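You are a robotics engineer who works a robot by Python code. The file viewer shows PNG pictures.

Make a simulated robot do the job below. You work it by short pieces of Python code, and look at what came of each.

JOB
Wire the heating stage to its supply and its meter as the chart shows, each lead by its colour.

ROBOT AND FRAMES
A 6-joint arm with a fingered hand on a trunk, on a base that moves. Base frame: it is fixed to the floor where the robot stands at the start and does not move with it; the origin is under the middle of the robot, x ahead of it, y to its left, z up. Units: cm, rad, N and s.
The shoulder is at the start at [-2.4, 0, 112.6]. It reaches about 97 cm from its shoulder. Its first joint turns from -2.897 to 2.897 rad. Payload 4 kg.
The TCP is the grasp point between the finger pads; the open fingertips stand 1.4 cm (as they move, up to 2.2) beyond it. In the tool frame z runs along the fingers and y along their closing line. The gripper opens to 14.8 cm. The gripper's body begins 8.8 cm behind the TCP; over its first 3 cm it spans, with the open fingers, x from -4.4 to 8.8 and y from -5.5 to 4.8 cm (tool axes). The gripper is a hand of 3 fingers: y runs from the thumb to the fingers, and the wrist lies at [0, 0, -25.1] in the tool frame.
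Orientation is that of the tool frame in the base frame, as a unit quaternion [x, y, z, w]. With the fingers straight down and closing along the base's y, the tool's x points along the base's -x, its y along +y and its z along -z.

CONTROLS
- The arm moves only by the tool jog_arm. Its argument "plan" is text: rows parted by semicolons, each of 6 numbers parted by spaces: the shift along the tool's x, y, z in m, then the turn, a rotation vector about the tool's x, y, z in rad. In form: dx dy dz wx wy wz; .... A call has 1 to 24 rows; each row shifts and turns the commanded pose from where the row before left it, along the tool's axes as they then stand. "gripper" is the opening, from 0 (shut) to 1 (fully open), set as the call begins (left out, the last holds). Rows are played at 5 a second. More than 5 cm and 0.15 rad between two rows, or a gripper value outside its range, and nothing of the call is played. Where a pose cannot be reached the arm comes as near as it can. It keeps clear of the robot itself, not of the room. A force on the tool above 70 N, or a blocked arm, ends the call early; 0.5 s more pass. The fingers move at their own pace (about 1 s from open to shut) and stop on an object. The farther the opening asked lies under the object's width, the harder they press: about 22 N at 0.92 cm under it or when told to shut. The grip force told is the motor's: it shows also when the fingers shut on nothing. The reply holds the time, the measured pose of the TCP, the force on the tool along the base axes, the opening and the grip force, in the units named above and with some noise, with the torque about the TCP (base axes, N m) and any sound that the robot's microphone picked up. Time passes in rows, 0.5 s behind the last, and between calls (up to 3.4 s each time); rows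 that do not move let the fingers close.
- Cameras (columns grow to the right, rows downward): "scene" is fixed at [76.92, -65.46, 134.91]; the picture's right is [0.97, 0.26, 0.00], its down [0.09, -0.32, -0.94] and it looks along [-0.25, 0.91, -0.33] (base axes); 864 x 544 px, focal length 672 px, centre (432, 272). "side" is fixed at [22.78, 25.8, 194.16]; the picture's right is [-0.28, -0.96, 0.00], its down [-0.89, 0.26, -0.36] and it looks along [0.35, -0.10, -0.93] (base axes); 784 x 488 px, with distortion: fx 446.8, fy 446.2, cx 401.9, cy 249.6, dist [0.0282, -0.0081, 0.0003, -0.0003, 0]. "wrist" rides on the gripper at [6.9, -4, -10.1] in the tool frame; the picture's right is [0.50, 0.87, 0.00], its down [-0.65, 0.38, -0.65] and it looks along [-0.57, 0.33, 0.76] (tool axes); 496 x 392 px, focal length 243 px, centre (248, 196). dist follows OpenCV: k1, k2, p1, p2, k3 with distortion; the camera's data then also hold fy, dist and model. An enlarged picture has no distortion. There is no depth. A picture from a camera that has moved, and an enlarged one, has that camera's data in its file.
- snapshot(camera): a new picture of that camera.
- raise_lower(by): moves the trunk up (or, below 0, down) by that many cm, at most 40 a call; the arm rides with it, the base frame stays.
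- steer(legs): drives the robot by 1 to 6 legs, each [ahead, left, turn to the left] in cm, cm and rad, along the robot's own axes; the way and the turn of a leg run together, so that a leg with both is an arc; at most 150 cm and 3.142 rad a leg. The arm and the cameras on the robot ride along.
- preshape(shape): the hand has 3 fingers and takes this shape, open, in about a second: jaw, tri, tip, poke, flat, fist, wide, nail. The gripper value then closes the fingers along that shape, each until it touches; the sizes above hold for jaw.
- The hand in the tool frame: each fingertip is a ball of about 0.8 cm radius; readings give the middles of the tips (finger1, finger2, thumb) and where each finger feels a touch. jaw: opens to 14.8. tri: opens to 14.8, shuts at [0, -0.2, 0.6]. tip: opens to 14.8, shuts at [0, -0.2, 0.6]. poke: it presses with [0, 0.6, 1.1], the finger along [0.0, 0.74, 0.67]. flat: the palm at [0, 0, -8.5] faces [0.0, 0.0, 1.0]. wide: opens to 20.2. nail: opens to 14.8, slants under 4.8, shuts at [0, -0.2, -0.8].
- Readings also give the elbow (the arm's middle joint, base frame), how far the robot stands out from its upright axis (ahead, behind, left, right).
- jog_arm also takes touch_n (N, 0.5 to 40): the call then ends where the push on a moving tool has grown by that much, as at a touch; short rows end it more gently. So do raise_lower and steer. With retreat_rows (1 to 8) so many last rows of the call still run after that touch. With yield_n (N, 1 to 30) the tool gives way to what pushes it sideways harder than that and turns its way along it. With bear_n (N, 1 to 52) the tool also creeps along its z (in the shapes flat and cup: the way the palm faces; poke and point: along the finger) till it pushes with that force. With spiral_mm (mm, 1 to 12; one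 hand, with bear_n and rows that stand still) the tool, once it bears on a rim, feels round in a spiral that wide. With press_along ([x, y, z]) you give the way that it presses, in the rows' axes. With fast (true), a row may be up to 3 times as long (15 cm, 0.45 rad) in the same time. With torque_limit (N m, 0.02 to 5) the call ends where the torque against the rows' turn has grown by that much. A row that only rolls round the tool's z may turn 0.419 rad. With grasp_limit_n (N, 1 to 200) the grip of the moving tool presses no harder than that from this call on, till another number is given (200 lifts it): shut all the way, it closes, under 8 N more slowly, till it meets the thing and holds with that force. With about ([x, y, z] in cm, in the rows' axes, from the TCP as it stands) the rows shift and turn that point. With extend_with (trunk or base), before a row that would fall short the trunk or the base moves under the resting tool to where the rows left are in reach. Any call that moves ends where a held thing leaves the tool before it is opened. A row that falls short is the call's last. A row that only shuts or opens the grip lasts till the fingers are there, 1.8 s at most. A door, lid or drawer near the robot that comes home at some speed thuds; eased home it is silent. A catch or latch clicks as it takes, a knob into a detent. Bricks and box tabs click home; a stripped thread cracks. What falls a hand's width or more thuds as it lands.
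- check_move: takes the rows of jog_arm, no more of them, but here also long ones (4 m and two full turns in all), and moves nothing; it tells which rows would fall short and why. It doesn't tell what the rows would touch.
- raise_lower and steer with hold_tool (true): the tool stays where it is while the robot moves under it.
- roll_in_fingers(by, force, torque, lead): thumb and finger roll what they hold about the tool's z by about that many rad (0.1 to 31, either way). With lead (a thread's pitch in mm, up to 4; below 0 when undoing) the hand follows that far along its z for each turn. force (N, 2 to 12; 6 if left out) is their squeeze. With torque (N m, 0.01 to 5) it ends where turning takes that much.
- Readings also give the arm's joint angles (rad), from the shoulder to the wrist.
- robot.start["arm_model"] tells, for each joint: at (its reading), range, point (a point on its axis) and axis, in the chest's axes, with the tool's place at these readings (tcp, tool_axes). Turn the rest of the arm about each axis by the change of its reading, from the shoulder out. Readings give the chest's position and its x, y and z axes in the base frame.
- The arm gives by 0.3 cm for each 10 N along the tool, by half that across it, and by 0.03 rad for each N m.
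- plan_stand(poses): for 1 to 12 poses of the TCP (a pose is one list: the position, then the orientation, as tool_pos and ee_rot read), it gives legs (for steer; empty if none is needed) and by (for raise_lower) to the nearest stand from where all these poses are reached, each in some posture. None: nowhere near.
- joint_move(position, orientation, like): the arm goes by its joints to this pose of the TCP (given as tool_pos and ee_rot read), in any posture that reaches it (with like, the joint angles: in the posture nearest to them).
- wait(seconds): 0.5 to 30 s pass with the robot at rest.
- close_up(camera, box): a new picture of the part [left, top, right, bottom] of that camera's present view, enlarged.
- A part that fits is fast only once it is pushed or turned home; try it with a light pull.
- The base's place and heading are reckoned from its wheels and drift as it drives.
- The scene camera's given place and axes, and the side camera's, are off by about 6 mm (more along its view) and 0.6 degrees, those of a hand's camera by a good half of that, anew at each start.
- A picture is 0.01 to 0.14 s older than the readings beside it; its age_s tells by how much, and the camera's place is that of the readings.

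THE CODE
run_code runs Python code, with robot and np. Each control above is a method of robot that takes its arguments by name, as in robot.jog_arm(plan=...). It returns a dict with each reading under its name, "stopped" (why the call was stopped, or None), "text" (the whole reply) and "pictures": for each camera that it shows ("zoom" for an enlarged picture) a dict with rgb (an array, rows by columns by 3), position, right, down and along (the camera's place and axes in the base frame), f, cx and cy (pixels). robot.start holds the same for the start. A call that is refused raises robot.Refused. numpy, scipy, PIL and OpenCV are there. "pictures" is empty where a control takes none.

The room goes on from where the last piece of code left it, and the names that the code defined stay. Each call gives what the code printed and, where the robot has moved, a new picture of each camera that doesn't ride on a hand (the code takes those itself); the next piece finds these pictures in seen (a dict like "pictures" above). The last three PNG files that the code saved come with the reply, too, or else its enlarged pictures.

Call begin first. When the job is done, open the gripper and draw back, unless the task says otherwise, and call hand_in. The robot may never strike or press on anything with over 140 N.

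Request:
begin()

```text
The code runs in /workdir/runs/start0.
t: 0.0
tool_pos: [36.82, -17.87, 125.83]
ee_rot: [0.0, 1.0, 0.0, 0.0]
force: [1.0, -0.3, -0.4]
wrist_torque: [0.0, -0.04, -0.02]
opening: 14.79
finger_force: 0.1
shape: jaw
fingertips: [[7.12, 4.09, 0.62], [-7.05, 4.09, 0.61], [-0.03, -8.18, 0.56]]
joint angles: [0.487, 0.007, 0.0, 1.506, 0.063, 1.511, -2.058]
elbow: [6.03, -1.86, 149.31]
trunk travel left (down, up): [-27.5, 4.2]
robot x, y, heading: [0.11, -0.11, 0.003]
stands out: [45.1, 27.8, 33.4, 27.0]
chest position: [-5.34, -0.12, 112.95]
chest axes: [[0.9912, 0.0, -0.1321], [0.0, 1.0, 0.0], [0.1321, 0.0, 0.9912]]
at 0 s; pictures: scene, side
```

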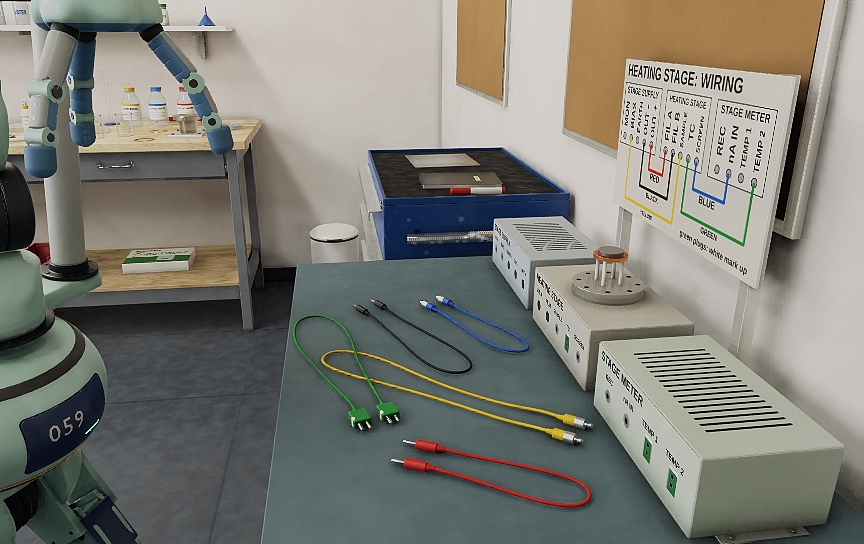

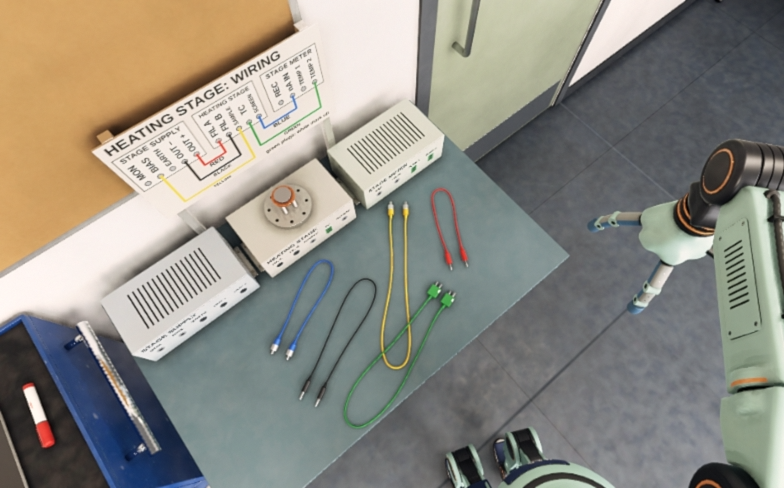

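```python
from PIL import Image
import cv2, json
print(robot.start.keys())
print(robot.start['arm_model'])
for k,v in robot.start['pictures'].items():
    print(k,{a:(b if a!='rgb' else b.shape) for a,b in v.items()})
def save(p,name):
    Image.fromarray(np.asarray(p['rgb']).astype(np.uint8)).save(name)
r=robot.close_up(camera='scene',box=[600,50,820,290]); save(r['pictures']['zoom'],'a.png')
print({a:(b if a!='rgb' else b.shape) for a,b in r['pictures']['zoom'].items()})
r=robot.close_up(camera='side',box=[85,20,345,220]); save(r['pictures']['zoom'],'b.png')
r=robot.close_up(camera='scene',box=[480,200,720,400]); save(r['pictures']['zoom'],'c.png')
```

```text
dict_keys(['stopped', 'text', 't', 'tool_pos', 'ee_rot', 'force', 'wrist_torque', 'opening', 'finger_force', 'shape', 'fingertips', 'joint angles', 'elbow', 'trunk travel left (down, up)', 'robot x, y, heading', 'stands out', 'chest position', 'chest axes', 'pictures', 'arm_model'])
{'at': [0.4866, 0.00611, 0.0, 1.50535, 0.06213, 1.51215, -2.05757], 'range': [[-2.86234, 2.86234], [-1.46608, 2.05949], [0.0, 0.0], [0.03491, 2.56563], [-2.86234, 2.86234], [-2.00713, 2.00713], [-3.00197, 3.00197]], 'point': [[3.0, 0.0, -16.75], [3.0, 0.0, 0.0], [3.06, -0.03, 11.23], [6.56, -1.88, 37.42], [16.12, -6.94, 41.87], [36.86, -17.91, 43.26], [37.79, -17.91, 36.32]], 'axis': [[0.0, 0.0, -1.0], [0.4676, 0.8839, 0.0], [0.0, 0.0, 0.0], [0.4676, 0.8839, 0.0], [0.8824, -0.4668, 0.0592], [0.4634, 0.884, 0.062], [0.1328, -0.0001, -0.9911]], 'slides': [False, False, False, False, False, False, False], 'tcp': [40.19, -17.91, 18.41], 'tool_axes': [[-0.9911, -0.0003, -0.1328], [-0.0002, 1.0, -0.0002], [0.1328, -0.0001, -0.9911]]}
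scene {'position': array([ 76.92, -65.46, 134.91]), 'right': array([0.9656, 0.26  , 0.    ]), 'down': array([ 0.0868, -0.3224, -0.9426]), 'along': array([-0.2451,  0.9102, -0.3339]), 'f': 672.5, 'cx': 432.0, 'cy': 272.0, 'age_s': 0.136, 'rgb': (544, 864, 3)}
wrist {'position': array([ 30.01, -21.93, 135.9 ]), 'right': array([-0.4995,  0.8663, -0.0014]), 'down': array([0.6552, 0.3789, 0.6537]), 'along': array([ 0.5668,  0.3256, -0.7569]), 'f': 243.3, 'cx': 248.0, 'cy': 196.0, 'age_s': 0.119, 'rgb': (392, 496, 3)}
side {'position': array([ 22.78,  25.8 , 194.16]), 'right': array([-0.2768, -0.9609,  0.    ]), 'down': array([-0.8946,  0.2577, -0.365 ]), 'along': array([ 0.3507, -0.101 , -0.931 ]), 'f': 446.8, 'cx': 401.9, 'cy': 249.6, 'fy': 446.2, 'dist': array([ 0.0282, -0.0081,  0.0003, -0.0003,  0.    ]), 'model': 'radial', 'age_s': 0.134, 'rgb': (488, 784, 3)}
{'position': array([ 76.92, -65.46, 134.91]), 'right': array([0.9656, 0.26  , 0.    ]), 'down': array([ 0.0868, -0.3224, -0.9426]), 'along': array([-0.2451,  0.9102, -0.3339]), 'f': 1524.4, 'cx': -115.2, 'cy': 503.2, 'age_s': 0.136, 'rgb': (544, 864, 3)}
at 0 s; pictures: a.png, b.png, c.png
```

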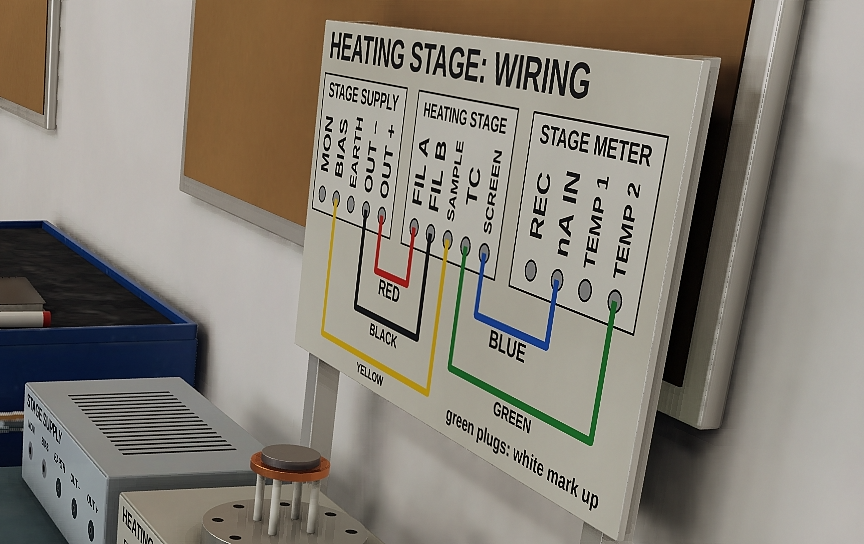

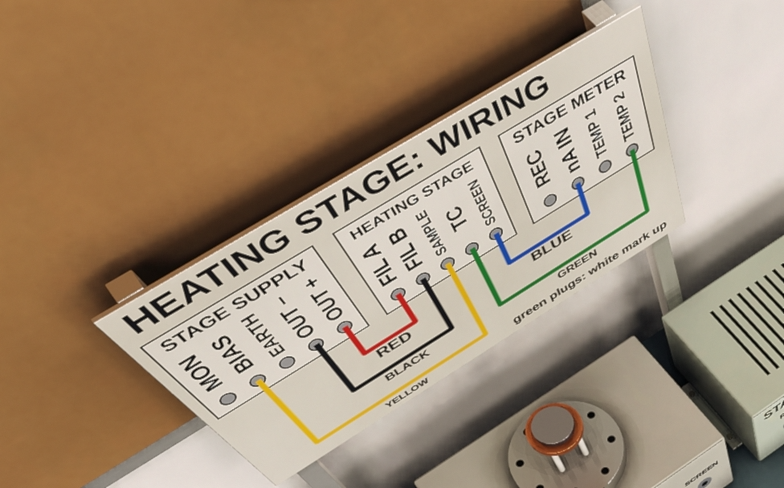

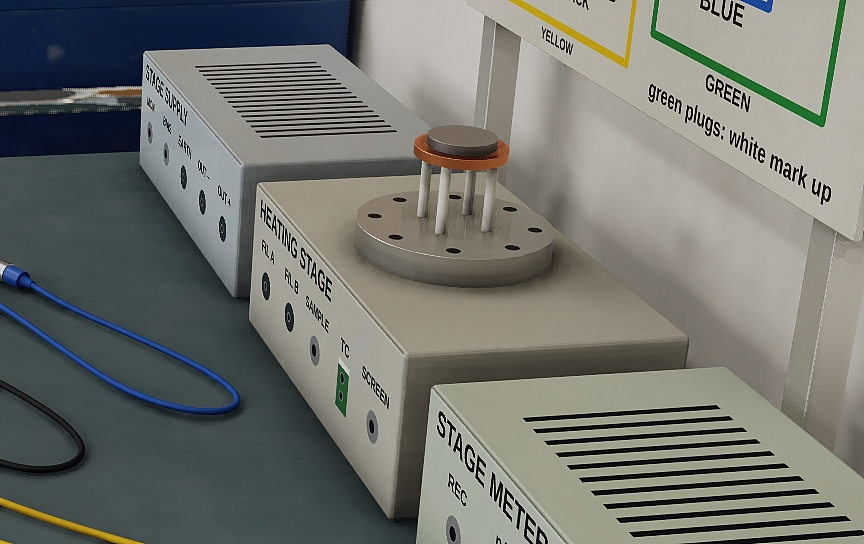

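```python
r=robot.close_up(camera='scene',box=[335,385,479,485]); save(r['pictures']['zoom'],'a.png')
r=robot.close_up(camera='scene',box=[500,385,644,475]); save(r['pictures']['zoom'],'b.png')
r=robot.close_up(camera='scene',box=[335,265,479,355]); save(r['pictures']['zoom'],'c.png')
```

```text
at 0 s; pictures: a.png, b.png, c.png
```

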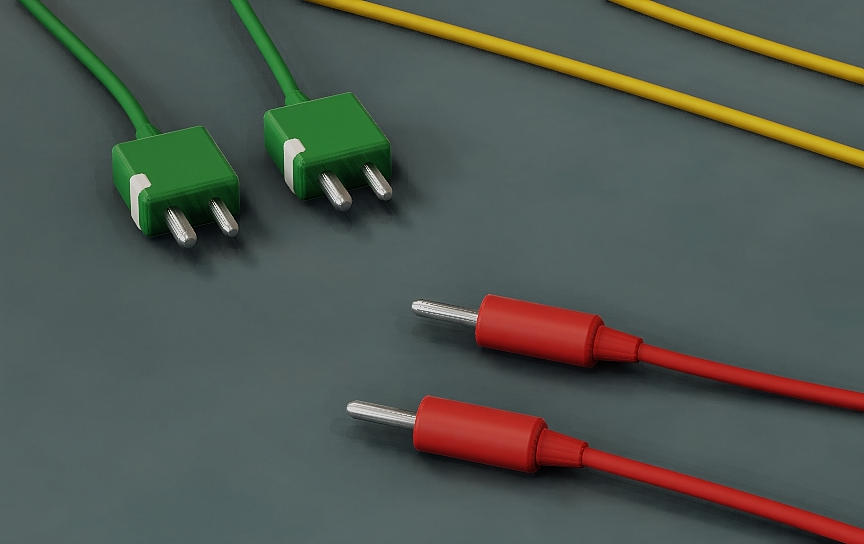

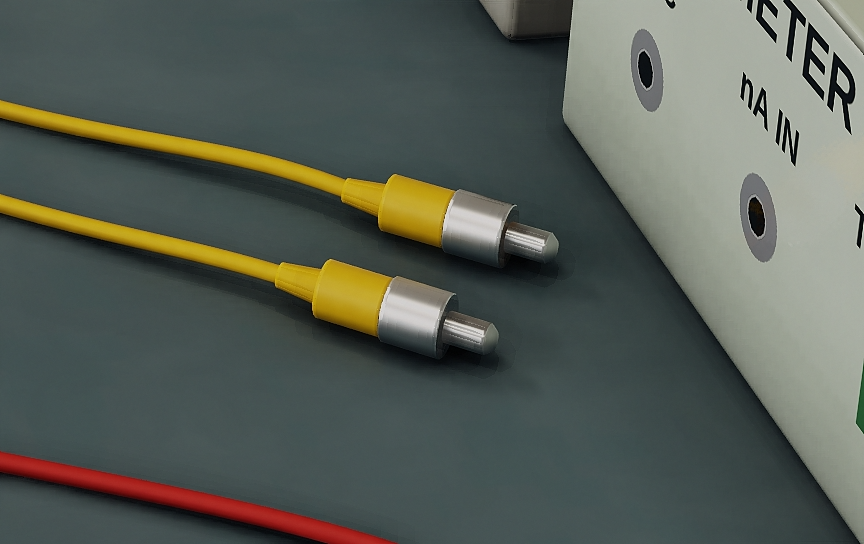

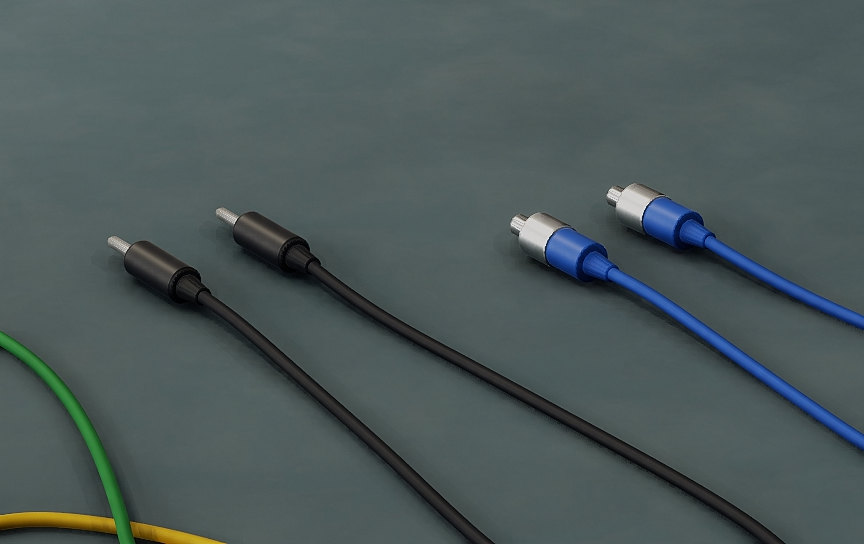

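```python
r=robot.close_up(camera='scene',box=[560,345,760,515]); save(r['pictures']['zoom'],'a.png')
r=robot.close_up(camera='side',box=[250,170,490,440]); save(r['pictures']['zoom'],'b.png')
r=robot.snapshot(camera='wrist'); save(r['pictures']['wrist'],'c.png')
```

```text
at 0 s; pictures: a.png, b.png, c.png
```

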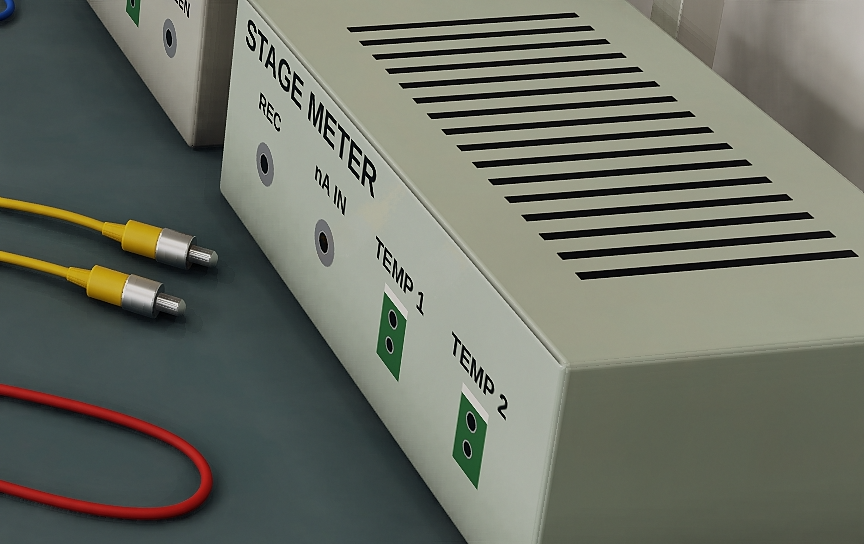

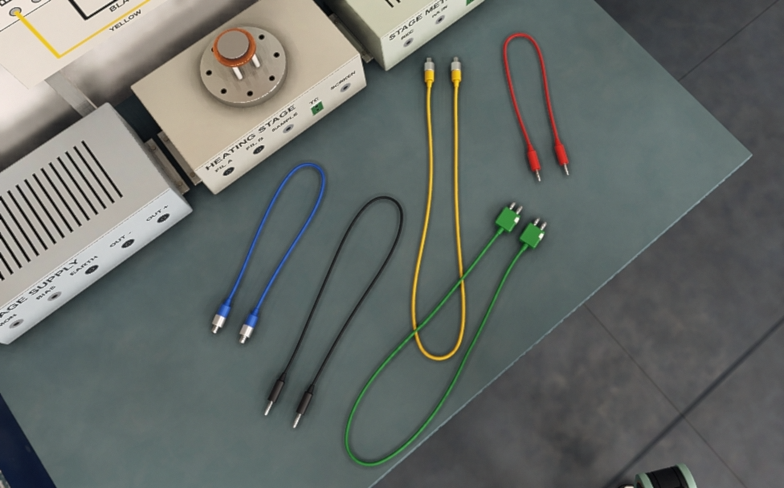

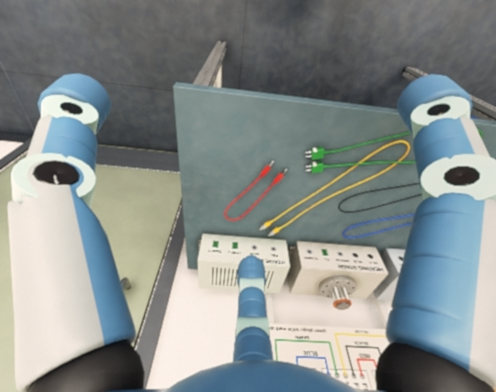

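```python
from scipy.spatial.transform import Rotation as Rot
from scipy.optimize import least_squares
np.set_printoptions(precision=2,suppress=True,linewidth=150)
def ray(p,u,v):
    f=p['f']; fy=p.get('fy',f)
    if 'dist' in p and p['dist'] is not None and np.any(p['dist']):
        K=np.array([[f,0,p['cx']],[0,fy,p['cy']],[0,0,1.]])
        x,y=cv2.undistortPoints(np.array([[[u,v]]],float),K,np.array(p['dist'],float))[0,0]
    else:
        x=(u-p['cx'])/f; y=(v-p['cy'])/fy
    d=x*np.array(p['right'])+y*np.array(p['down'])+np.array(p['along'])
    return np.array(p['position'],float), d/np.linalg.norm(d)
def proj(p,X):
    X=np.array(X,float)-p['position']
    z=X@p['along']; x=X@p['right']/z; y=X@p['down']/z
    if 'dist' in p and p['dist'] is not None and np.any(p['dist']):
        k1,k2,p1,p2,k3=p['dist']; r2=x*x+y*y; s=1+k1*r2+k2*r2*r2+k3*r2**3
        x,y=x*s+2*p1*x*y+p2*(r2+2*x*x), y*s+p1*(r2+2*y*y)+2*p2*x*y
    return np.array([p['cx']+p['f']*x,p['cy']+p.get('fy',p['f'])*y]).T
def tri(rays):
    A=np.zeros((3,3));b=np.zeros(3)
    for o,d in rays:
        M=np.eye(3)-np.outer(d,d);A+=M;b+=M@o
    X=np.linalg.solve(A,b)
    return X,[round(float(np.linalg.norm(np.cross(X-o,d))),2) for o,d in rays]
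def onz(p,u,v,z):
    o,d=ray(p,u,v); return o+d*(z-o[2])/d[2]
S0=robot.start['pictures']['scene']; D0=robot.start['pictures']['side']; W0=robot.start['pictures']['wrist']
pts={'red1 tip':((403,441),(467,267)),'red2 tip':((392,461),(451,270)),
'yel1 tip':((592,426),(391,202)),'yel2 tip':((582,441),(406,202)),
'blk1':((353,306),(316,407)),'blue1':((420,303),(287,359)),
'TEMP2':((672,483),(430,157)),'TEMP1':((647,451),(414,169)),'nA':((627,421),(396,181)),'REC':((608,396),(379,193)),
'SCREEN':((578,357),(343,219)),'TC':((567,343),(329,230)),'FILA':((539,306),(279,265)),
'OUT+':((523,286),(243,290)),'MON':((498,249),(161,349)),
'table far left corner':((297,264),(212,500)),
'meter top FR':((702,459),(444,138)), 'meter top FL':((601,342),(362,193))}
for k,(a,b) in pts.items():
    print(k,*tri([ray(S0,*a),ray(D0,*b)]))
```

```text
red1 tip [54.54  0.37 88.52] [1.02, 1.02]
red2 tip [54.25  2.88 84.48] [0.93, 0.93]
yel1 tip [77.3  13.16 86.79] [0.01, 0.01]
yel2 tip [76.21  9.28 86.8 ] [0.04, 0.04]
blk1 [32.04 43.47 86.71] [0.19, 0.19]
blue1 [44.12 47.66 86.99] [0.0, 0.0]
TEMP2 [86.12 -0.47 89.58] [0.08, 0.08]
TEMP1 [83.68  4.83 89.65] [0.06, 0.06]
nA [81.43 10.54 89.8 ] [0.01, 0.01]
REC [79.04 15.85 90.  ] [0.04, 0.04]
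SCREEN [74.46 26.72 89.8 ] [0.02, 0.02]
TC [72.47 30.88 89.88] [0.09, 0.09]
FILA [66.59 44.78 89.9 ] [0.07, 0.07]
OUT+ [62.59 54.21 89.85] [0.03, 0.03]
MON [54.02 74.13 90.28] [0.32, 0.32]
table far left corner [15.9  64.72 87.95] [4.93, 4.93]
meter top FR [87.68 -4.3  95.3 ] [0.33, 0.33]
meter top FL [77.43 20.47 95.44] [0.1, 0.1]
at 0 s; pictures: none, as the robot has not moved
```

```python
import time
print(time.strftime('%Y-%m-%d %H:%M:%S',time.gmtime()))
th=0.406; U=np.array([np.cos(th),np.sin(th),0]); V=np.array([-np.sin(th),np.cos(th),0]); Z=np.array([0,0,1.])
def uv(X): return np.array([X@U,X@V,X[2]])
for q in [(568,256),(310,487),(445,138),(207,486)]:
    print(q,uv(onz(D0,*q,86)))
for q in [(297,264),(262,540)]:
    print(q,uv(onz(S0,*q,86)))
ims=[]
for sh in ['jaw','tri','tip','nail']:
    r=robot.preshape(shape=sh)
    for g in [0.3,0.15,0.08]:
        r=robot.jog_arm(plan='0 0 0 0 0 0',gripper=g)
        print(sh,g,r['opening'],r['fingertips'])
    a=robot.close_up(camera='scene',box=[0,0,240,200])['pictures']['zoom']['rgb']
    b=robot.snapshot(camera='wrist')['pictures']['wrist']['rgb']
    ims.append(np.hstack([cv2.resize(np.asarray(a),(622,392)),np.asarray(b)]))
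Image.fromarray(np.vstack(ims[:2]).astype(np.uint8)).save('a.png')
Image.fromarray(np.vstack(ims[2:]).astype(np.uint8)).save('b.png')
print(r['text'])
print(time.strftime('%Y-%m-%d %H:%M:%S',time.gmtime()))
```

```text
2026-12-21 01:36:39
(568, 256) [ 35.42 -44.15  86.  ]
(310, 487) [34.17 37.58 86.  ]
(445, 138) [ 82.77 -43.65  86.  ]
(207, 486) [48.32 54.32 86.  ]
(297, 264) [35.14 55.83 86.  ]
(262, 540) [ 35.52 -32.8   86.  ]
jaw 0.3 4.58 [[2.57, 1.48, 0.53], [-2.48, 1.46, 0.49], [0.05, -3.09, 0.63]]
jaw 0.15 2.01 [[1.39, 0.79, 0.56], [-1.42, 0.83, 0.48], [0.04, -1.73, 0.64]]
jaw 0.08 1.19 [[1.01, 0.57, 0.48], [-0.96, 0.67, 0.54], [0.01, -1.23, 0.48]]
tri 0.3 4.42 [[2.06, 1.19, 0.36], [-2.12, 1.17, 0.4], [-0.03, -3.01, 0.5]]
tri 0.15 2.25 [[1.46, 0.86, 0.44], [-1.47, 0.84, 0.48], [-0.03, -1.83, 0.48]]
tri 0.08 1.12 [[1.25, 0.68, 0.57], [-1.24, 0.71, 0.61], [-0.01, -1.28, 0.59]]
tip 0.3 4.36 [[2.53, 1.49, 0.67], [-2.4, 1.55, 0.56], [0.08, -3.12, 0.61]]
tip 0.15 2.22 [[1.18, 0.76, 0.47], [-1.19, 0.78, 0.41], [0.02, -1.72, 0.46]]
tip 0.08 1.06 [[1.21, 0.54, 0.65], [-1.22, 0.5, 0.63], [0.09, -1.41, 0.66]]
nail 0.3 4.54 [[2.34, 1.41, -0.85], [-2.51, 1.34, -1.01], [0.02, -3.1, -0.71]]
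nail 0.15 2.27 [[1.59, 0.84, -0.99], [-1.54, 0.94, -0.9], [0.03, -1.96, -0.83]]
nail 0.08 1.17 [[1.04, 0.59, -0.89], [-1.19, 0.52, -0.9], [0.01, -1.37, -0.96]]
t: 22.2
tool_pos: [36.82, -17.87, 125.83]
ee_rot: [0.0, 1.0, 0.0, 0.0]
force: [0.0, 0.6, 0.1]
mean force: [0.13, 0.03, 0.11]
wrist_torque: [0.01, 0.05, 0.0]
opening: 1.17
finger_force: 0.1
shape: nail
fingertips: [[1.04, 0.59, -0.89], [-1.19, 0.52, -0.9], [0.01, -1.37, -0.96]]
joint angles: [0.487, 0.007, 0.0, 1.506, 0.063, 1.511, -2.058]
elbow: [6.03, -1.86, 149.31]
joints allow a turn about the tool's z of: [5.061, -0.873]
trunk travel left (down, up): [-27.5, 4.2]
robot x, y, heading: [0.11, -0.11, 0.003]
stands out: [43.2, 27.8, 33.4, 26.0]
chest position: [-5.34, -0.12, 112.95]
chest axes: [[0.9912, 0.0, -0.1321], [0.0, 1.0, 0.0], [0.1321, 0.0, 0.9912]]
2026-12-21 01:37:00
at 22 s; pictures: scene, side, a.png, b.png
```

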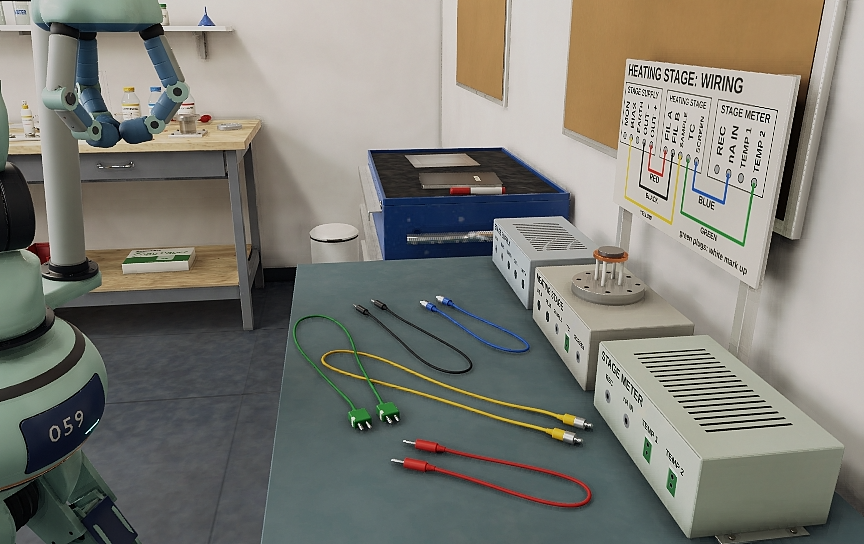

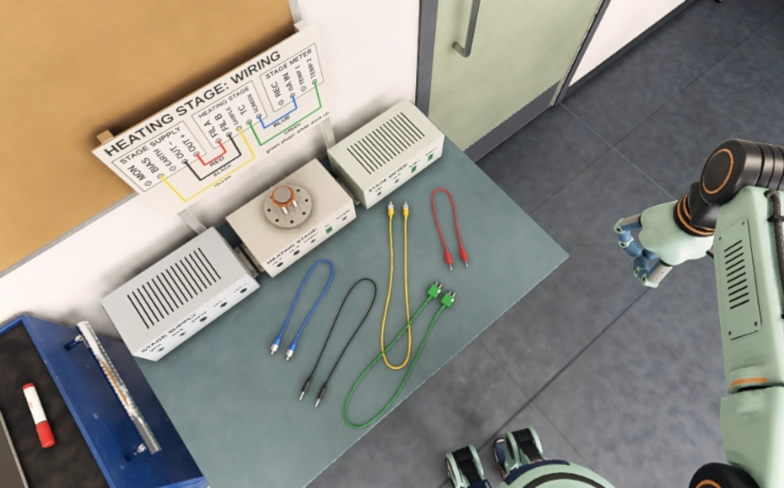

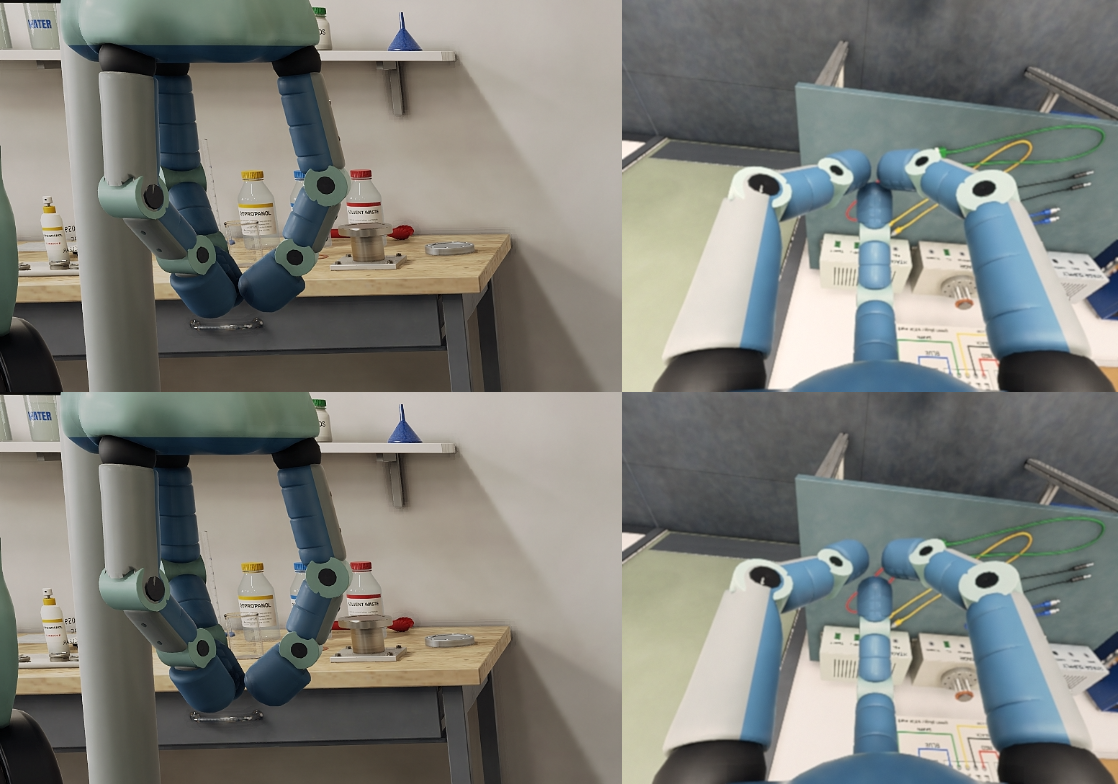

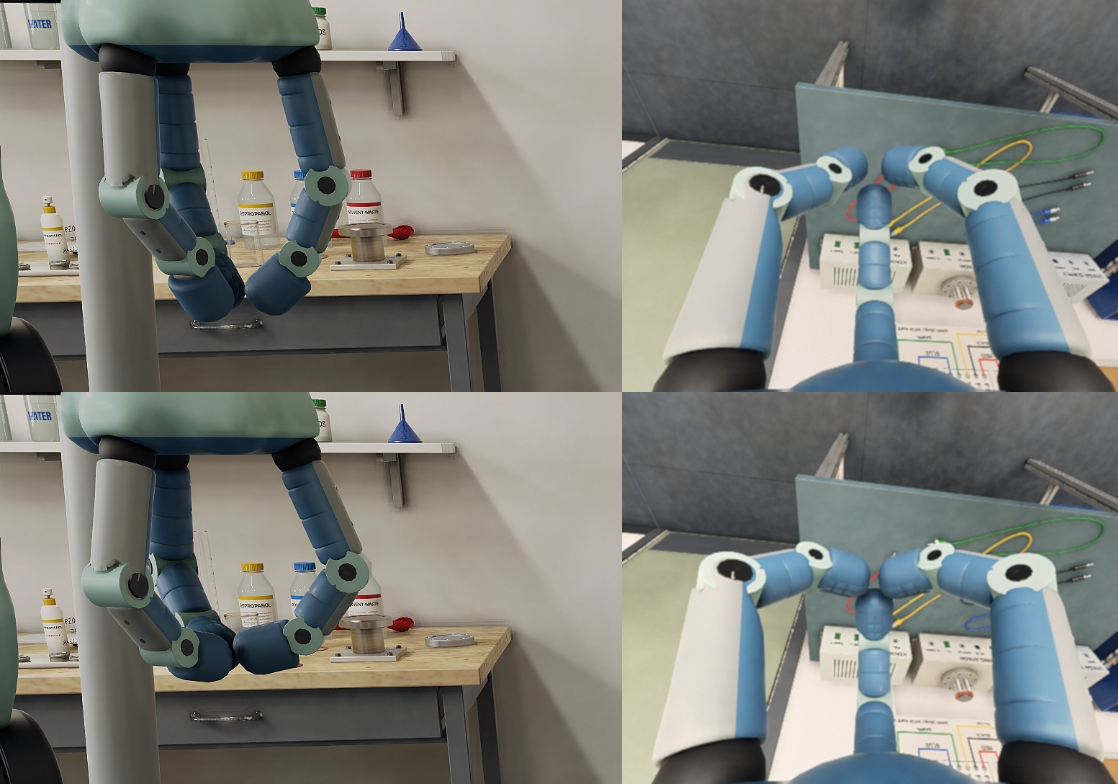

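```python
ims=[]
for sh in ['wide','flat','poke','fist']:
    r=robot.preshape(shape=sh)
    print(sh,r['opening'],r['fingertips'])
    for g in [0.3,0.08]:
        try:
            r=robot.jog_arm(plan='0 0 0 0 0 0',gripper=g)
            print(sh,g,r['opening'],r['fingertips'])
        except robot.Refused as e: print(e)
    a=robot.close_up(camera='scene',box=[0,0,240,200])['pictures']['zoom']['rgb']
    b=robot.snapshot(camera='wrist')['pictures']['wrist']['rgb']
    ims.append(np.hstack([cv2.resize(np.asarray(a),(622,392)),np.asarray(b)]))
Image.fromarray(np.vstack(ims[:2]).astype(np.uint8)).save('a.png')
Image.fromarray(np.vstack(ims[2:]).astype(np.uint8)).save('b.png')
r=robot.preshape(shape='jaw')
def Rtool(ydir,zdir):
    z=np.array(zdir,float);z/=np.linalg.norm(z); y=np.array(ydir,float); y=y-z*(y@z); y/=np.linalg.norm(y)
    return np.column_stack([np.cross(y,z),y,z])
def W(u,v,z): return u*U+v*V+z*Z
def pose(p,R): return [float(x) for x in p]+[float(x) for x in Rot.from_matrix(R).as_quat()]
R=Rtool(U,-Z)
for vs in [[-34],[0],[40],[-34,0],[0,40],[-34,40]]:
    r=robot.plan_stand(poses=[pose(W(76,v,90),R) for v in vs]+[pose(W(48,np.mean(vs),87),R)])
    print(vs,r['text'])
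```

```text
wide 19.47 [[9.45, 5.39, -1.0], [-9.38, 5.41, -0.99], [0.02, -10.54, -0.97]]
wide 0.3 5.93 [[3.29, 1.87, 0.57], [-3.35, 1.87, 0.63], [0.03, -3.81, 0.58]]
wide 0.08 1.72 [[1.21, 0.66, 0.52], [-1.15, 0.69, 0.52], [0.02, -1.48, 0.54]]
flat 0.01 [[1.39, 1.31, 1.47], [-1.74, 0.92, 1.51], [0.0, 3.01, -0.78]]
flat 0.3 0.01 [[1.26, 1.24, 1.5], [-1.54, 0.77, 1.58], [-0.02, 3.33, -1.13]]
flat 0.08 0.01 [[1.26, 1.24, 1.5], [-1.54, 0.77, 1.58], [-0.02, 3.33, -1.13]]
poke 0.01 [[1.52, 0.89, -3.25], [-1.48, 0.81, -3.0], [-0.03, 0.28, 0.44]]
poke 0.3 0.01 [[1.61, 1.01, -3.19], [-1.62, 0.91, -3.3], [-0.09, 0.04, 0.64]]
poke 0.08 0.01 [[1.61, 1.01, -3.19], [-1.62, 0.91, -3.3], [-0.09, 0.04, 0.64]]
fist 0.01 [[-1.6, -0.83, -1.45], [1.37, -1.75, -3.65], [0.02, 3.46, -3.88]]
fist 0.3 0.01 [[-1.68, -0.79, -1.75], [1.44, -1.77, -3.67], [-0.04, 3.27, -4.13]]
fist 0.08 0.01 [[-1.75, -0.8, -1.69], [1.49, -1.87, -3.87], [-0.07, 3.44, -4.08]]
[-34] legs: [[30.0, 0.0, 0.0]]
by: -10.0
[0] legs: [[22.5, 0.0, 0.0]]
by: 0.0
[40] legs: [[15.0, 30.0, 0.0]]
by: -10.0
[-34, 0] legs: [[22.5, 0.0, 0.0]]
by: 0.0
[0, 40] legs: [[15.0, 22.5, 0.0]]
by: 0.0
[-34, 40] legs: [[22.5, 15.0, 0.0], [0.0, 0.0, 0.524]]
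by: -20.0
at 64 s; pictures: scene, side, a.png, b.png
```

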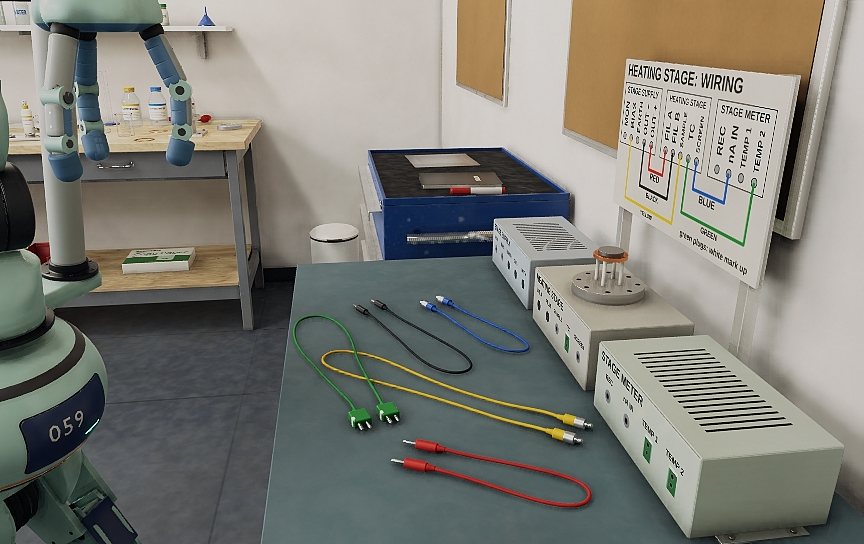

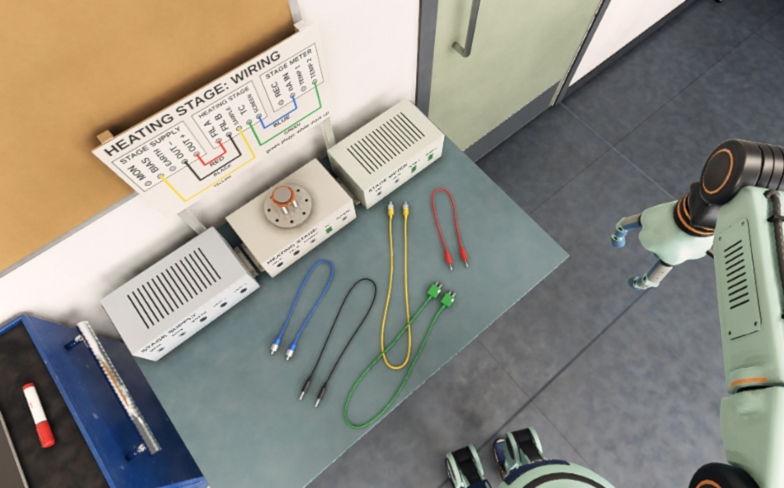

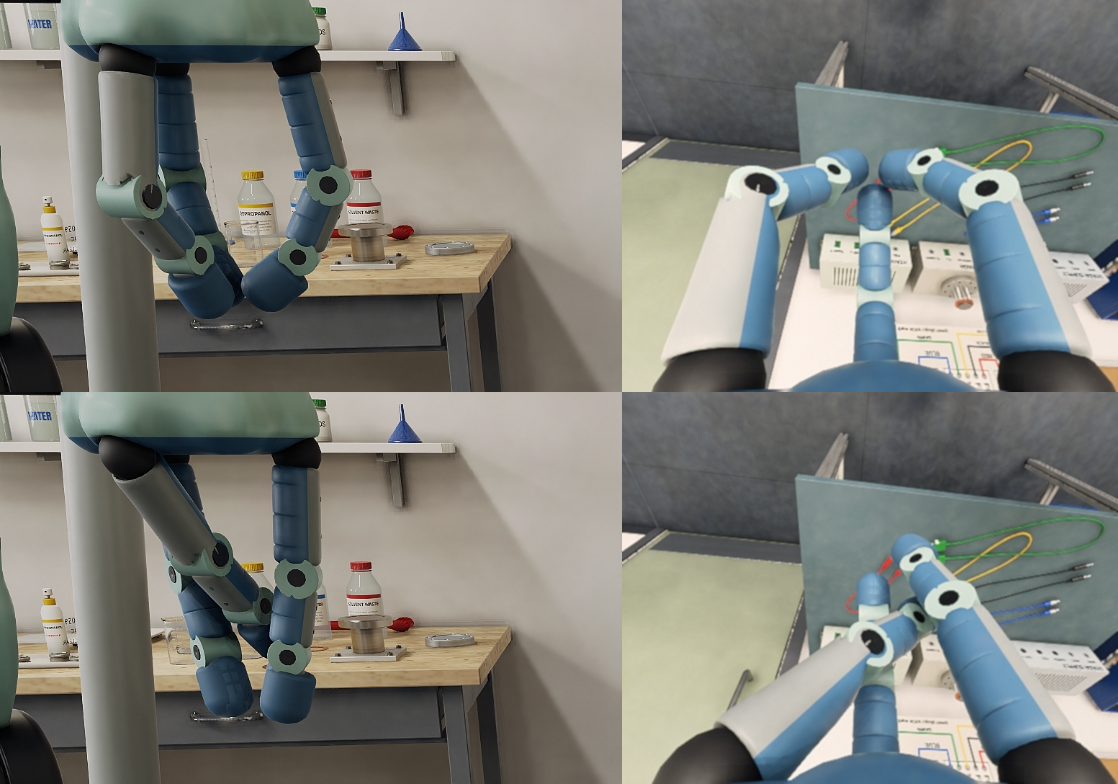

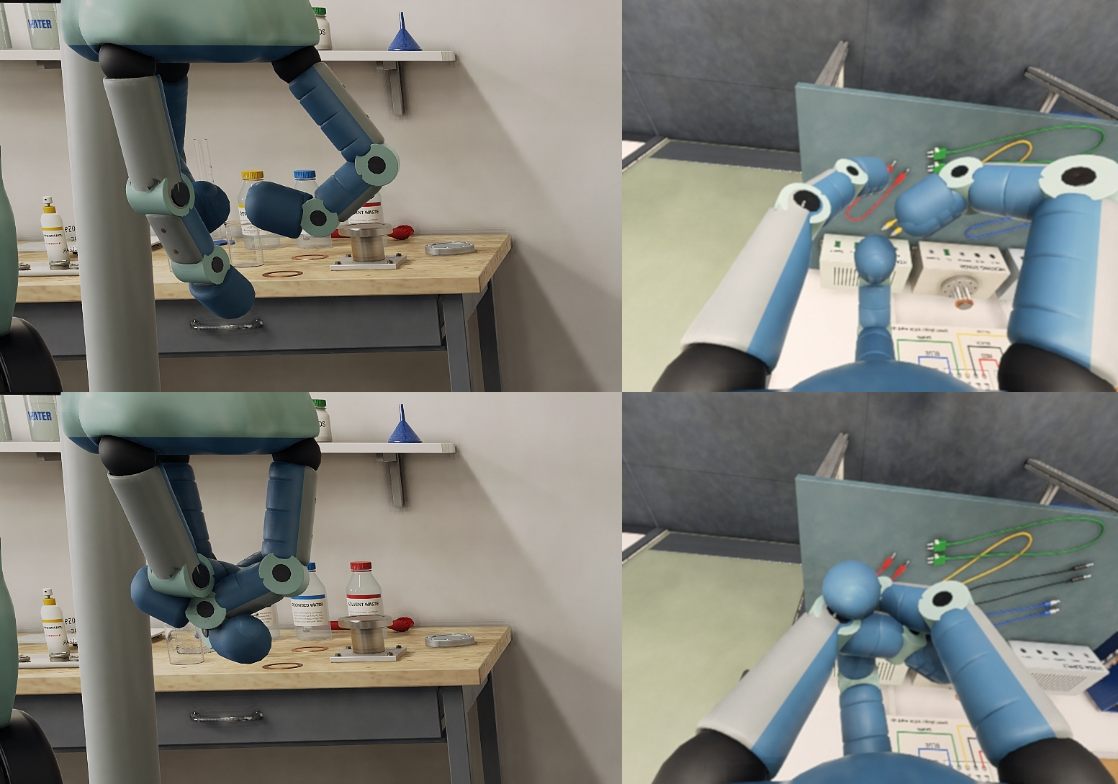

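```python
def onplane(p,u,v,n,c):
    o,d=ray(p,u,v); n=np.array(n,float); return o+d*(c-o@n)/(d@n)
for q in [(106,390),(100,340),(145,535),(98,275),(35,200)]:
    print(q,onplane(S0,*q,[0,1,0],0))
for q in [(447,455),(475,445),(497,440),(535,428)]:
    print(q,onz(D0,*q,10),uv(onz(D0,*q,10)))
for q in [(520,462),(560,460),(600,475)]:
    print(q,onz(D0,*q,85),uv(onz(D0,*q,85)))
last=r=robot.wait(seconds=0.5)
def cur():
    return np.array(last['tool_pos'],float), Rot.from_quat(last['ee_rot']).as_matrix()
def upd(r):
    global last
    last=r; return r
def rows_to(p0,R0,p1,R1,step=3.0,astep=0.12):
    rv=Rot.from_matrix(R0.T@R1).as_rotvec()
    n=int(max(1,np.ceil(np.linalg.norm(p1-p0)/step),np.ceil(np.linalg.norm(rv)/astep)))
    rows=[];Rc=R0.copy();dR=Rot.from_rotvec(rv/n).as_matrix()
    for i in range(n):
        rows.append(np.r_[Rc.T@((p1-p0)/n)/100,rv/n]); Rc=Rc@dR
    return rows
def txt(rows): return '; '.join(' '.join('%.6f'%x for x in r) for r in rows)
def brief(r=None):
    r=r or last
    print('uvz',uv(np.array(r['tool_pos'])),'F(uvz)',uv(np.array(r.get('mean force',r['force']))),'open',r['opening'],'ff',r['finger_force'],'stop',r['stopped'])
def goto(p,R=None,step=3.0,astep=0.12,quiet=False,**kw):
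    p0,R0=cur()
    if R is None: R=R0
    rows=rows_to(p0,R0,np.array(p,float),R,step,astep)
    for i in range(0,len(rows),24):
        r=upd(robot.jog_arm(plan=txt(rows[i:i+24]),**kw))
        if r['stopped']: break
    if not quiet: brief()
    return r
def check(p,R=None):
    p0,R0=cur()
    if R is None: R=R0
    rows=rows_to(p0,R0,np.array(p,float),R,10,0.4)
    return robot.check_move(plan=txt(rows))['text']
r=robot.close_up(camera='wrist',box=[150,0,496,200]); save(r['pictures']['zoom'],'a.png')
print(last['text'])
```

```text
(106, 390) [14.13  0.   89.99]
(100, 340) [14.62  0.   97.41]
(145, 535) [16.31  0.   66.59]
(98, 275) [ 16.11   0.   106.52]
(35, 200) [  8.71   0.   115.63]
(447, 455) [ 8.29 12.45 10.  ] [12.54  8.17 10.  ]
(475, 445) [ 8.63  1.27 10.  ] [ 8.43 -2.24 10.  ]
(497, 440) [ 7.98 -7.29 10.  ] [ 4.45 -9.85 10.  ]
(535, 428) [  7.97 -22.66  10.  ] [ -1.63 -23.96  10.  ]
(520, 462) [ 8.49  2.9  85.  ] [ 8.95 -0.68 85.  ]
(560, 460) [ 6.48 -5.68 85.  ] [ 3.71 -7.78 85.  ]
(600, 475) [  1.44 -12.81  85.  ] [ -3.74 -12.34  85.  ]
t: 64.4
tool_pos: [36.82, -17.88, 125.83]
ee_rot: [0.0, 1.0, 0.0, 0.0]
force: [0.0, 0.7, -0.7]
mean force: [0.17, 0.29, -0.22]
wrist_torque: [0.0, -0.01, -0.02]
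opening: 14.71
finger_force: 0.0
shape: jaw
fingertips: [[7.03, 4.12, 0.56], [-7.11, 4.12, 0.59], [-0.02, -8.2, 0.62]]
joint angles: [0.487, 0.005, 0.0, 1.506, 0.063, 1.511, -2.058]
elbow: [6.03, -1.86, 149.31]
trunk travel left (down, up): [-27.5, 4.2]
robot x, y, heading: [0.11, -0.11, 0.003]
stands out: [45.1, 27.8, 33.4, 27.1]
chest position: [-5.34, -0.12, 112.95]
chest axes: [[0.9912, 0.0, -0.1321], [0.0, 1.0, 0.0], [0.1321, 0.0, 0.9912]]
at 64 s; pictures: scene, side, a.png
```

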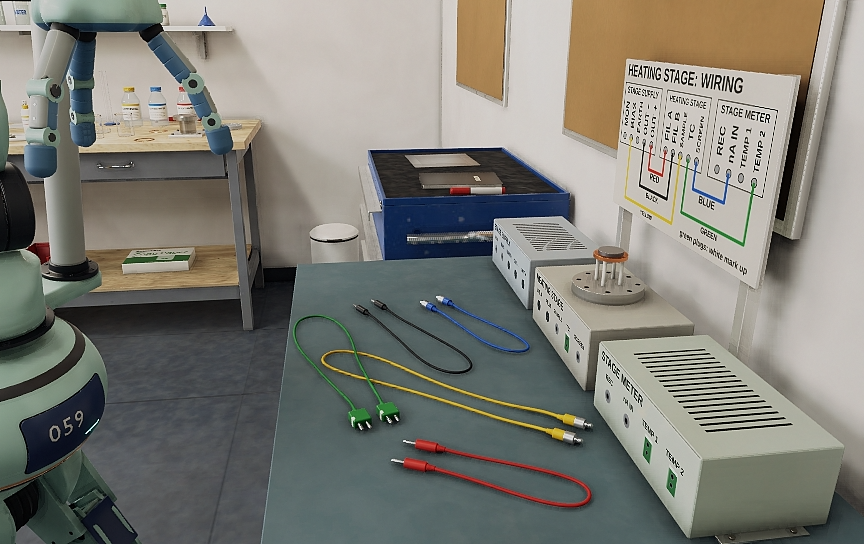

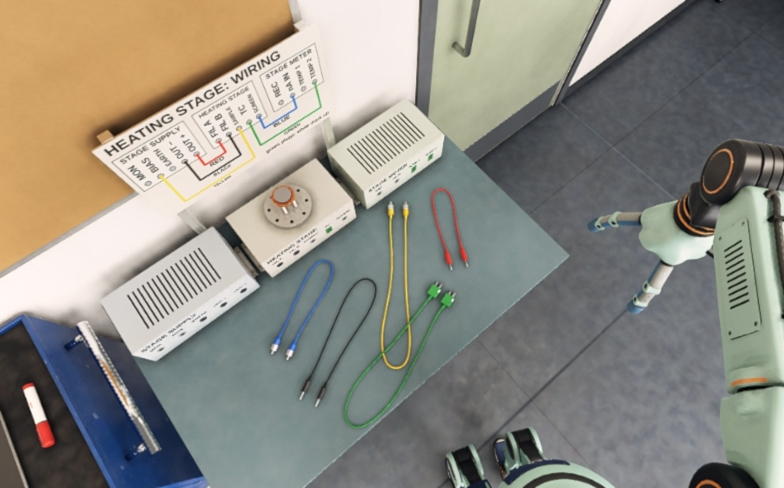

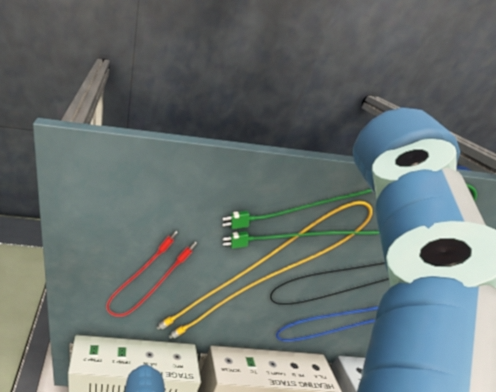

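```python
r=upd(robot.steer(legs=[[0,0,0.403],[11,0,0]],touch_n=10)); print(r['text'])
```

```text
t: 70.5
tool_pos: [51.17, 2.09, 125.91]
ee_rot: [-0.199, 0.98, 0.001, 0.0]
force: [1.0, -0.2, -0.2]
wrist_torque: [-0.06, 0.01, 0.0]
opening: 14.77
finger_force: 0.1
shape: jaw
fingertips: [[7.12, 4.04, 0.64], [-7.11, 4.12, 0.59], [-0.02, -8.2, 0.62]]
joint angles: [0.487, 0.007, 0.0, 1.504, 0.063, 1.511, -2.058]
elbow: [16.62, 4.95, 149.14]
trunk travel left (down, up): [-27.5, 4.2]
robot x, y, heading: [10.11, 4.33, 0.402]
stands out: [45.2, 27.7, 33.4, 27.1]
chest position: [5.24, 2.17, 112.94]
chest axes: [[0.9129, 0.386, -0.1327], [-0.3894, 0.9211, 0.0], [0.1222, 0.0517, 0.9912]]
at 71 s; pictures: scene, side
```

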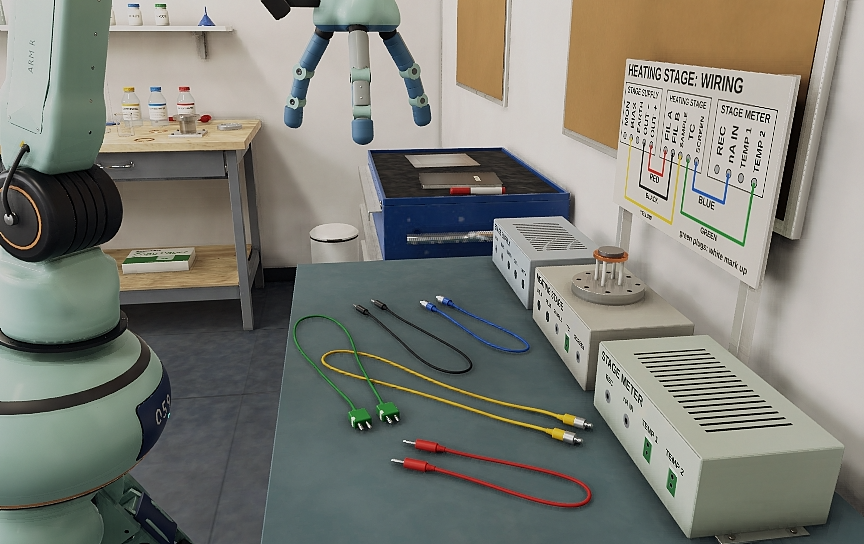

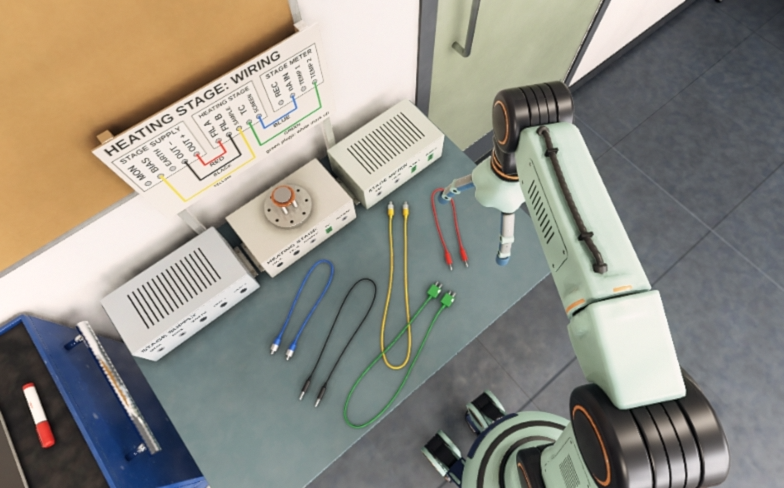

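```python
for v in [-34.5,-22.5,-5,0,5,15,25,42]:
    print(v,check(W(76,v,90.5),Rtool(U,-Z)))
```

```text
-34.5 would fall short: row 5 (row 5: the arm is stretched; short by 5.2 cm and 0.175 rad; no clear posture reaches the last pose from here; it does with the base 10.0 cm ahead and 0.0 to the left; it does with the tool turned by [0.209, -0.489, 0.0] rad about the base axes; with extend_with the robot looks for a place from which the rows are in reach)
fingertips at the last pose, as now bent (base frame): [[84.3, 6.4, 89.9], [90.0, -6.6, 89.9], [75.8, -4.9, 89.9]]
-22.5 every row is in reach
fingertips at the last pose, as now bent (base frame): [[79.6, 17.5, 89.9], [85.2, 4.4, 89.9], [71.1, 6.1, 89.9]]
-5 every row is in reach
fingertips at the last pose, as now bent (base frame): [[72.7, 33.5, 89.8], [78.3, 20.5, 89.9], [64.2, 22.2, 89.9]]
0 every row is in reach
fingertips at the last pose, as now bent (base frame): [[70.7, 38.1, 89.8], [76.3, 25.1, 89.9], [62.2, 26.8, 89.9]]
5 every row is in reach
fingertips at the last pose, as now bent (base frame): [[68.8, 42.7, 89.8], [74.4, 29.7, 89.8], [60.3, 31.3, 89.8]]
15 every row is in reach
fingertips at the last pose, as now bent (base frame): [[64.8, 51.9, 89.8], [70.4, 38.9, 89.8], [56.3, 40.5, 89.8]]
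25 every row is in reach
fingertips at the last pose, as now bent (base frame): [[60.9, 61.1, 89.8], [66.5, 48.1, 89.8], [52.4, 49.7, 89.8]]
42 would fall short: row 7, 8 (row 7: the arm is stretched; short by 1.1 cm and 0.017 rad; no clear posture reaches the last pose from here; it does with the base 20.0 cm ahead and 0.0 to the left; it does with the tool turned by [0.489, -0.192, 0.0] rad about the base axes; with extend_with the robot looks for a place from which the rows are in reach)
fingertips at the last pose, as now bent (base frame): [[54.2, 76.7, 89.8], [59.8, 63.7, 89.8], [45.7, 65.4, 89.8]]
at 71 s; pictures: scene, side
```

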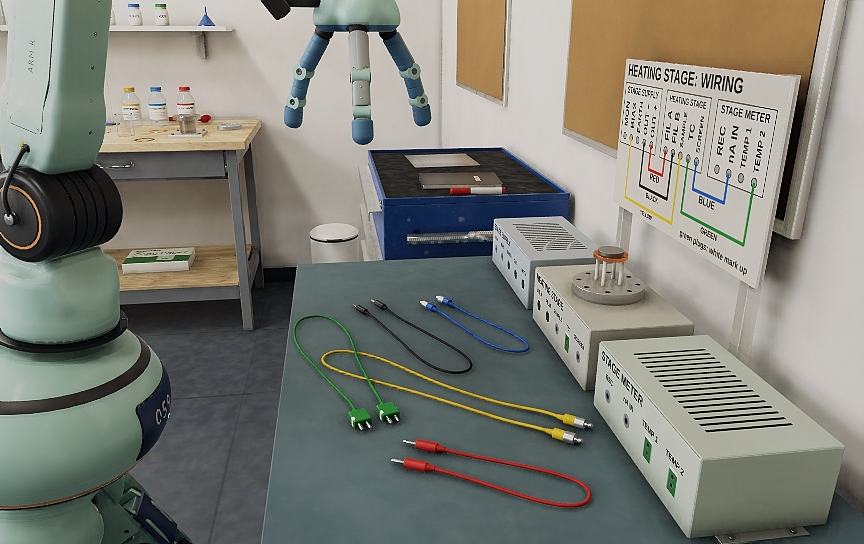

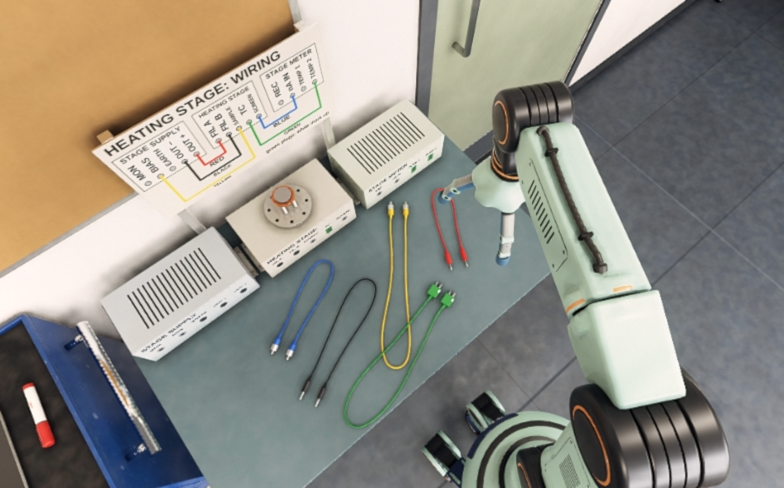

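```python
r=upd(robot.raise_lower(by=-10,touch_n=10)); print(r['text'])
for v in [-34.5,42]:
    print(v,check(W(76,v,90.5),Rtool(U,-Z)))
```

```text
t: 77.4
tool_pos: [51.03, 2.1, 115.9]
ee_rot: [-0.199, 0.98, 0.001, 0.0]
force: [-0.3, 0.4, 0.2]
wrist_torque: [-0.04, 0.0, 0.04]
opening: 14.77
finger_force: 0.1
shape: jaw
fingertips: [[7.12, 4.04, 0.64], [-7.11, 4.12, 0.59], [-0.02, -8.2, 0.62]]
joint angles: [0.501, -0.009, 0.0, 1.464, 0.091, 1.52, -2.068]
elbow: [16.73, 5.1, 138.97]
trunk travel left (down, up): [-17.5, 14.2]
robot x, y, heading: [10.08, 4.32, 0.402]
stands out: [45.1, 31.3, 33.4, 27.1]
chest position: [4.05, 1.74, 103.21]
chest axes: [[0.9048, 0.3826, -0.1869], [-0.3894, 0.9211, 0.0], [0.1722, 0.0728, 0.9824]]
-34.5 would fall short: row 4, 5 (row 4: the arm is stretched; short by 0.6 cm and 0.017 rad; no clear posture reaches the last pose from here; it does with the base 20.0 cm ahead and 0.0 to the left; it does with the tool turned by [0.209, -0.489, 0.0] rad about the base axes; with extend_with the robot looks for a place from which the rows are in reach)
fingertips at the last pose, as now bent (base frame): [[84.5, 6.5, 89.9], [90.1, -6.6, 89.9], [76.0, -4.9, 89.9]]
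42 would fall short: row 7, 8 (row 7: the arm is stretched; short by 4.9 cm and 0.122 rad; no clear posture reaches the last pose from here; it does with the base 20.0 cm ahead and 0.0 to the left; with extend_with the robot looks for a place from which the rows are in reach)
fingertips at the last pose, as now bent (base frame): [[54.3, 76.7, 89.8], [59.9, 63.7, 89.8], [45.8, 65.4, 89.8]]
at 77 s; pictures: scene, side
```

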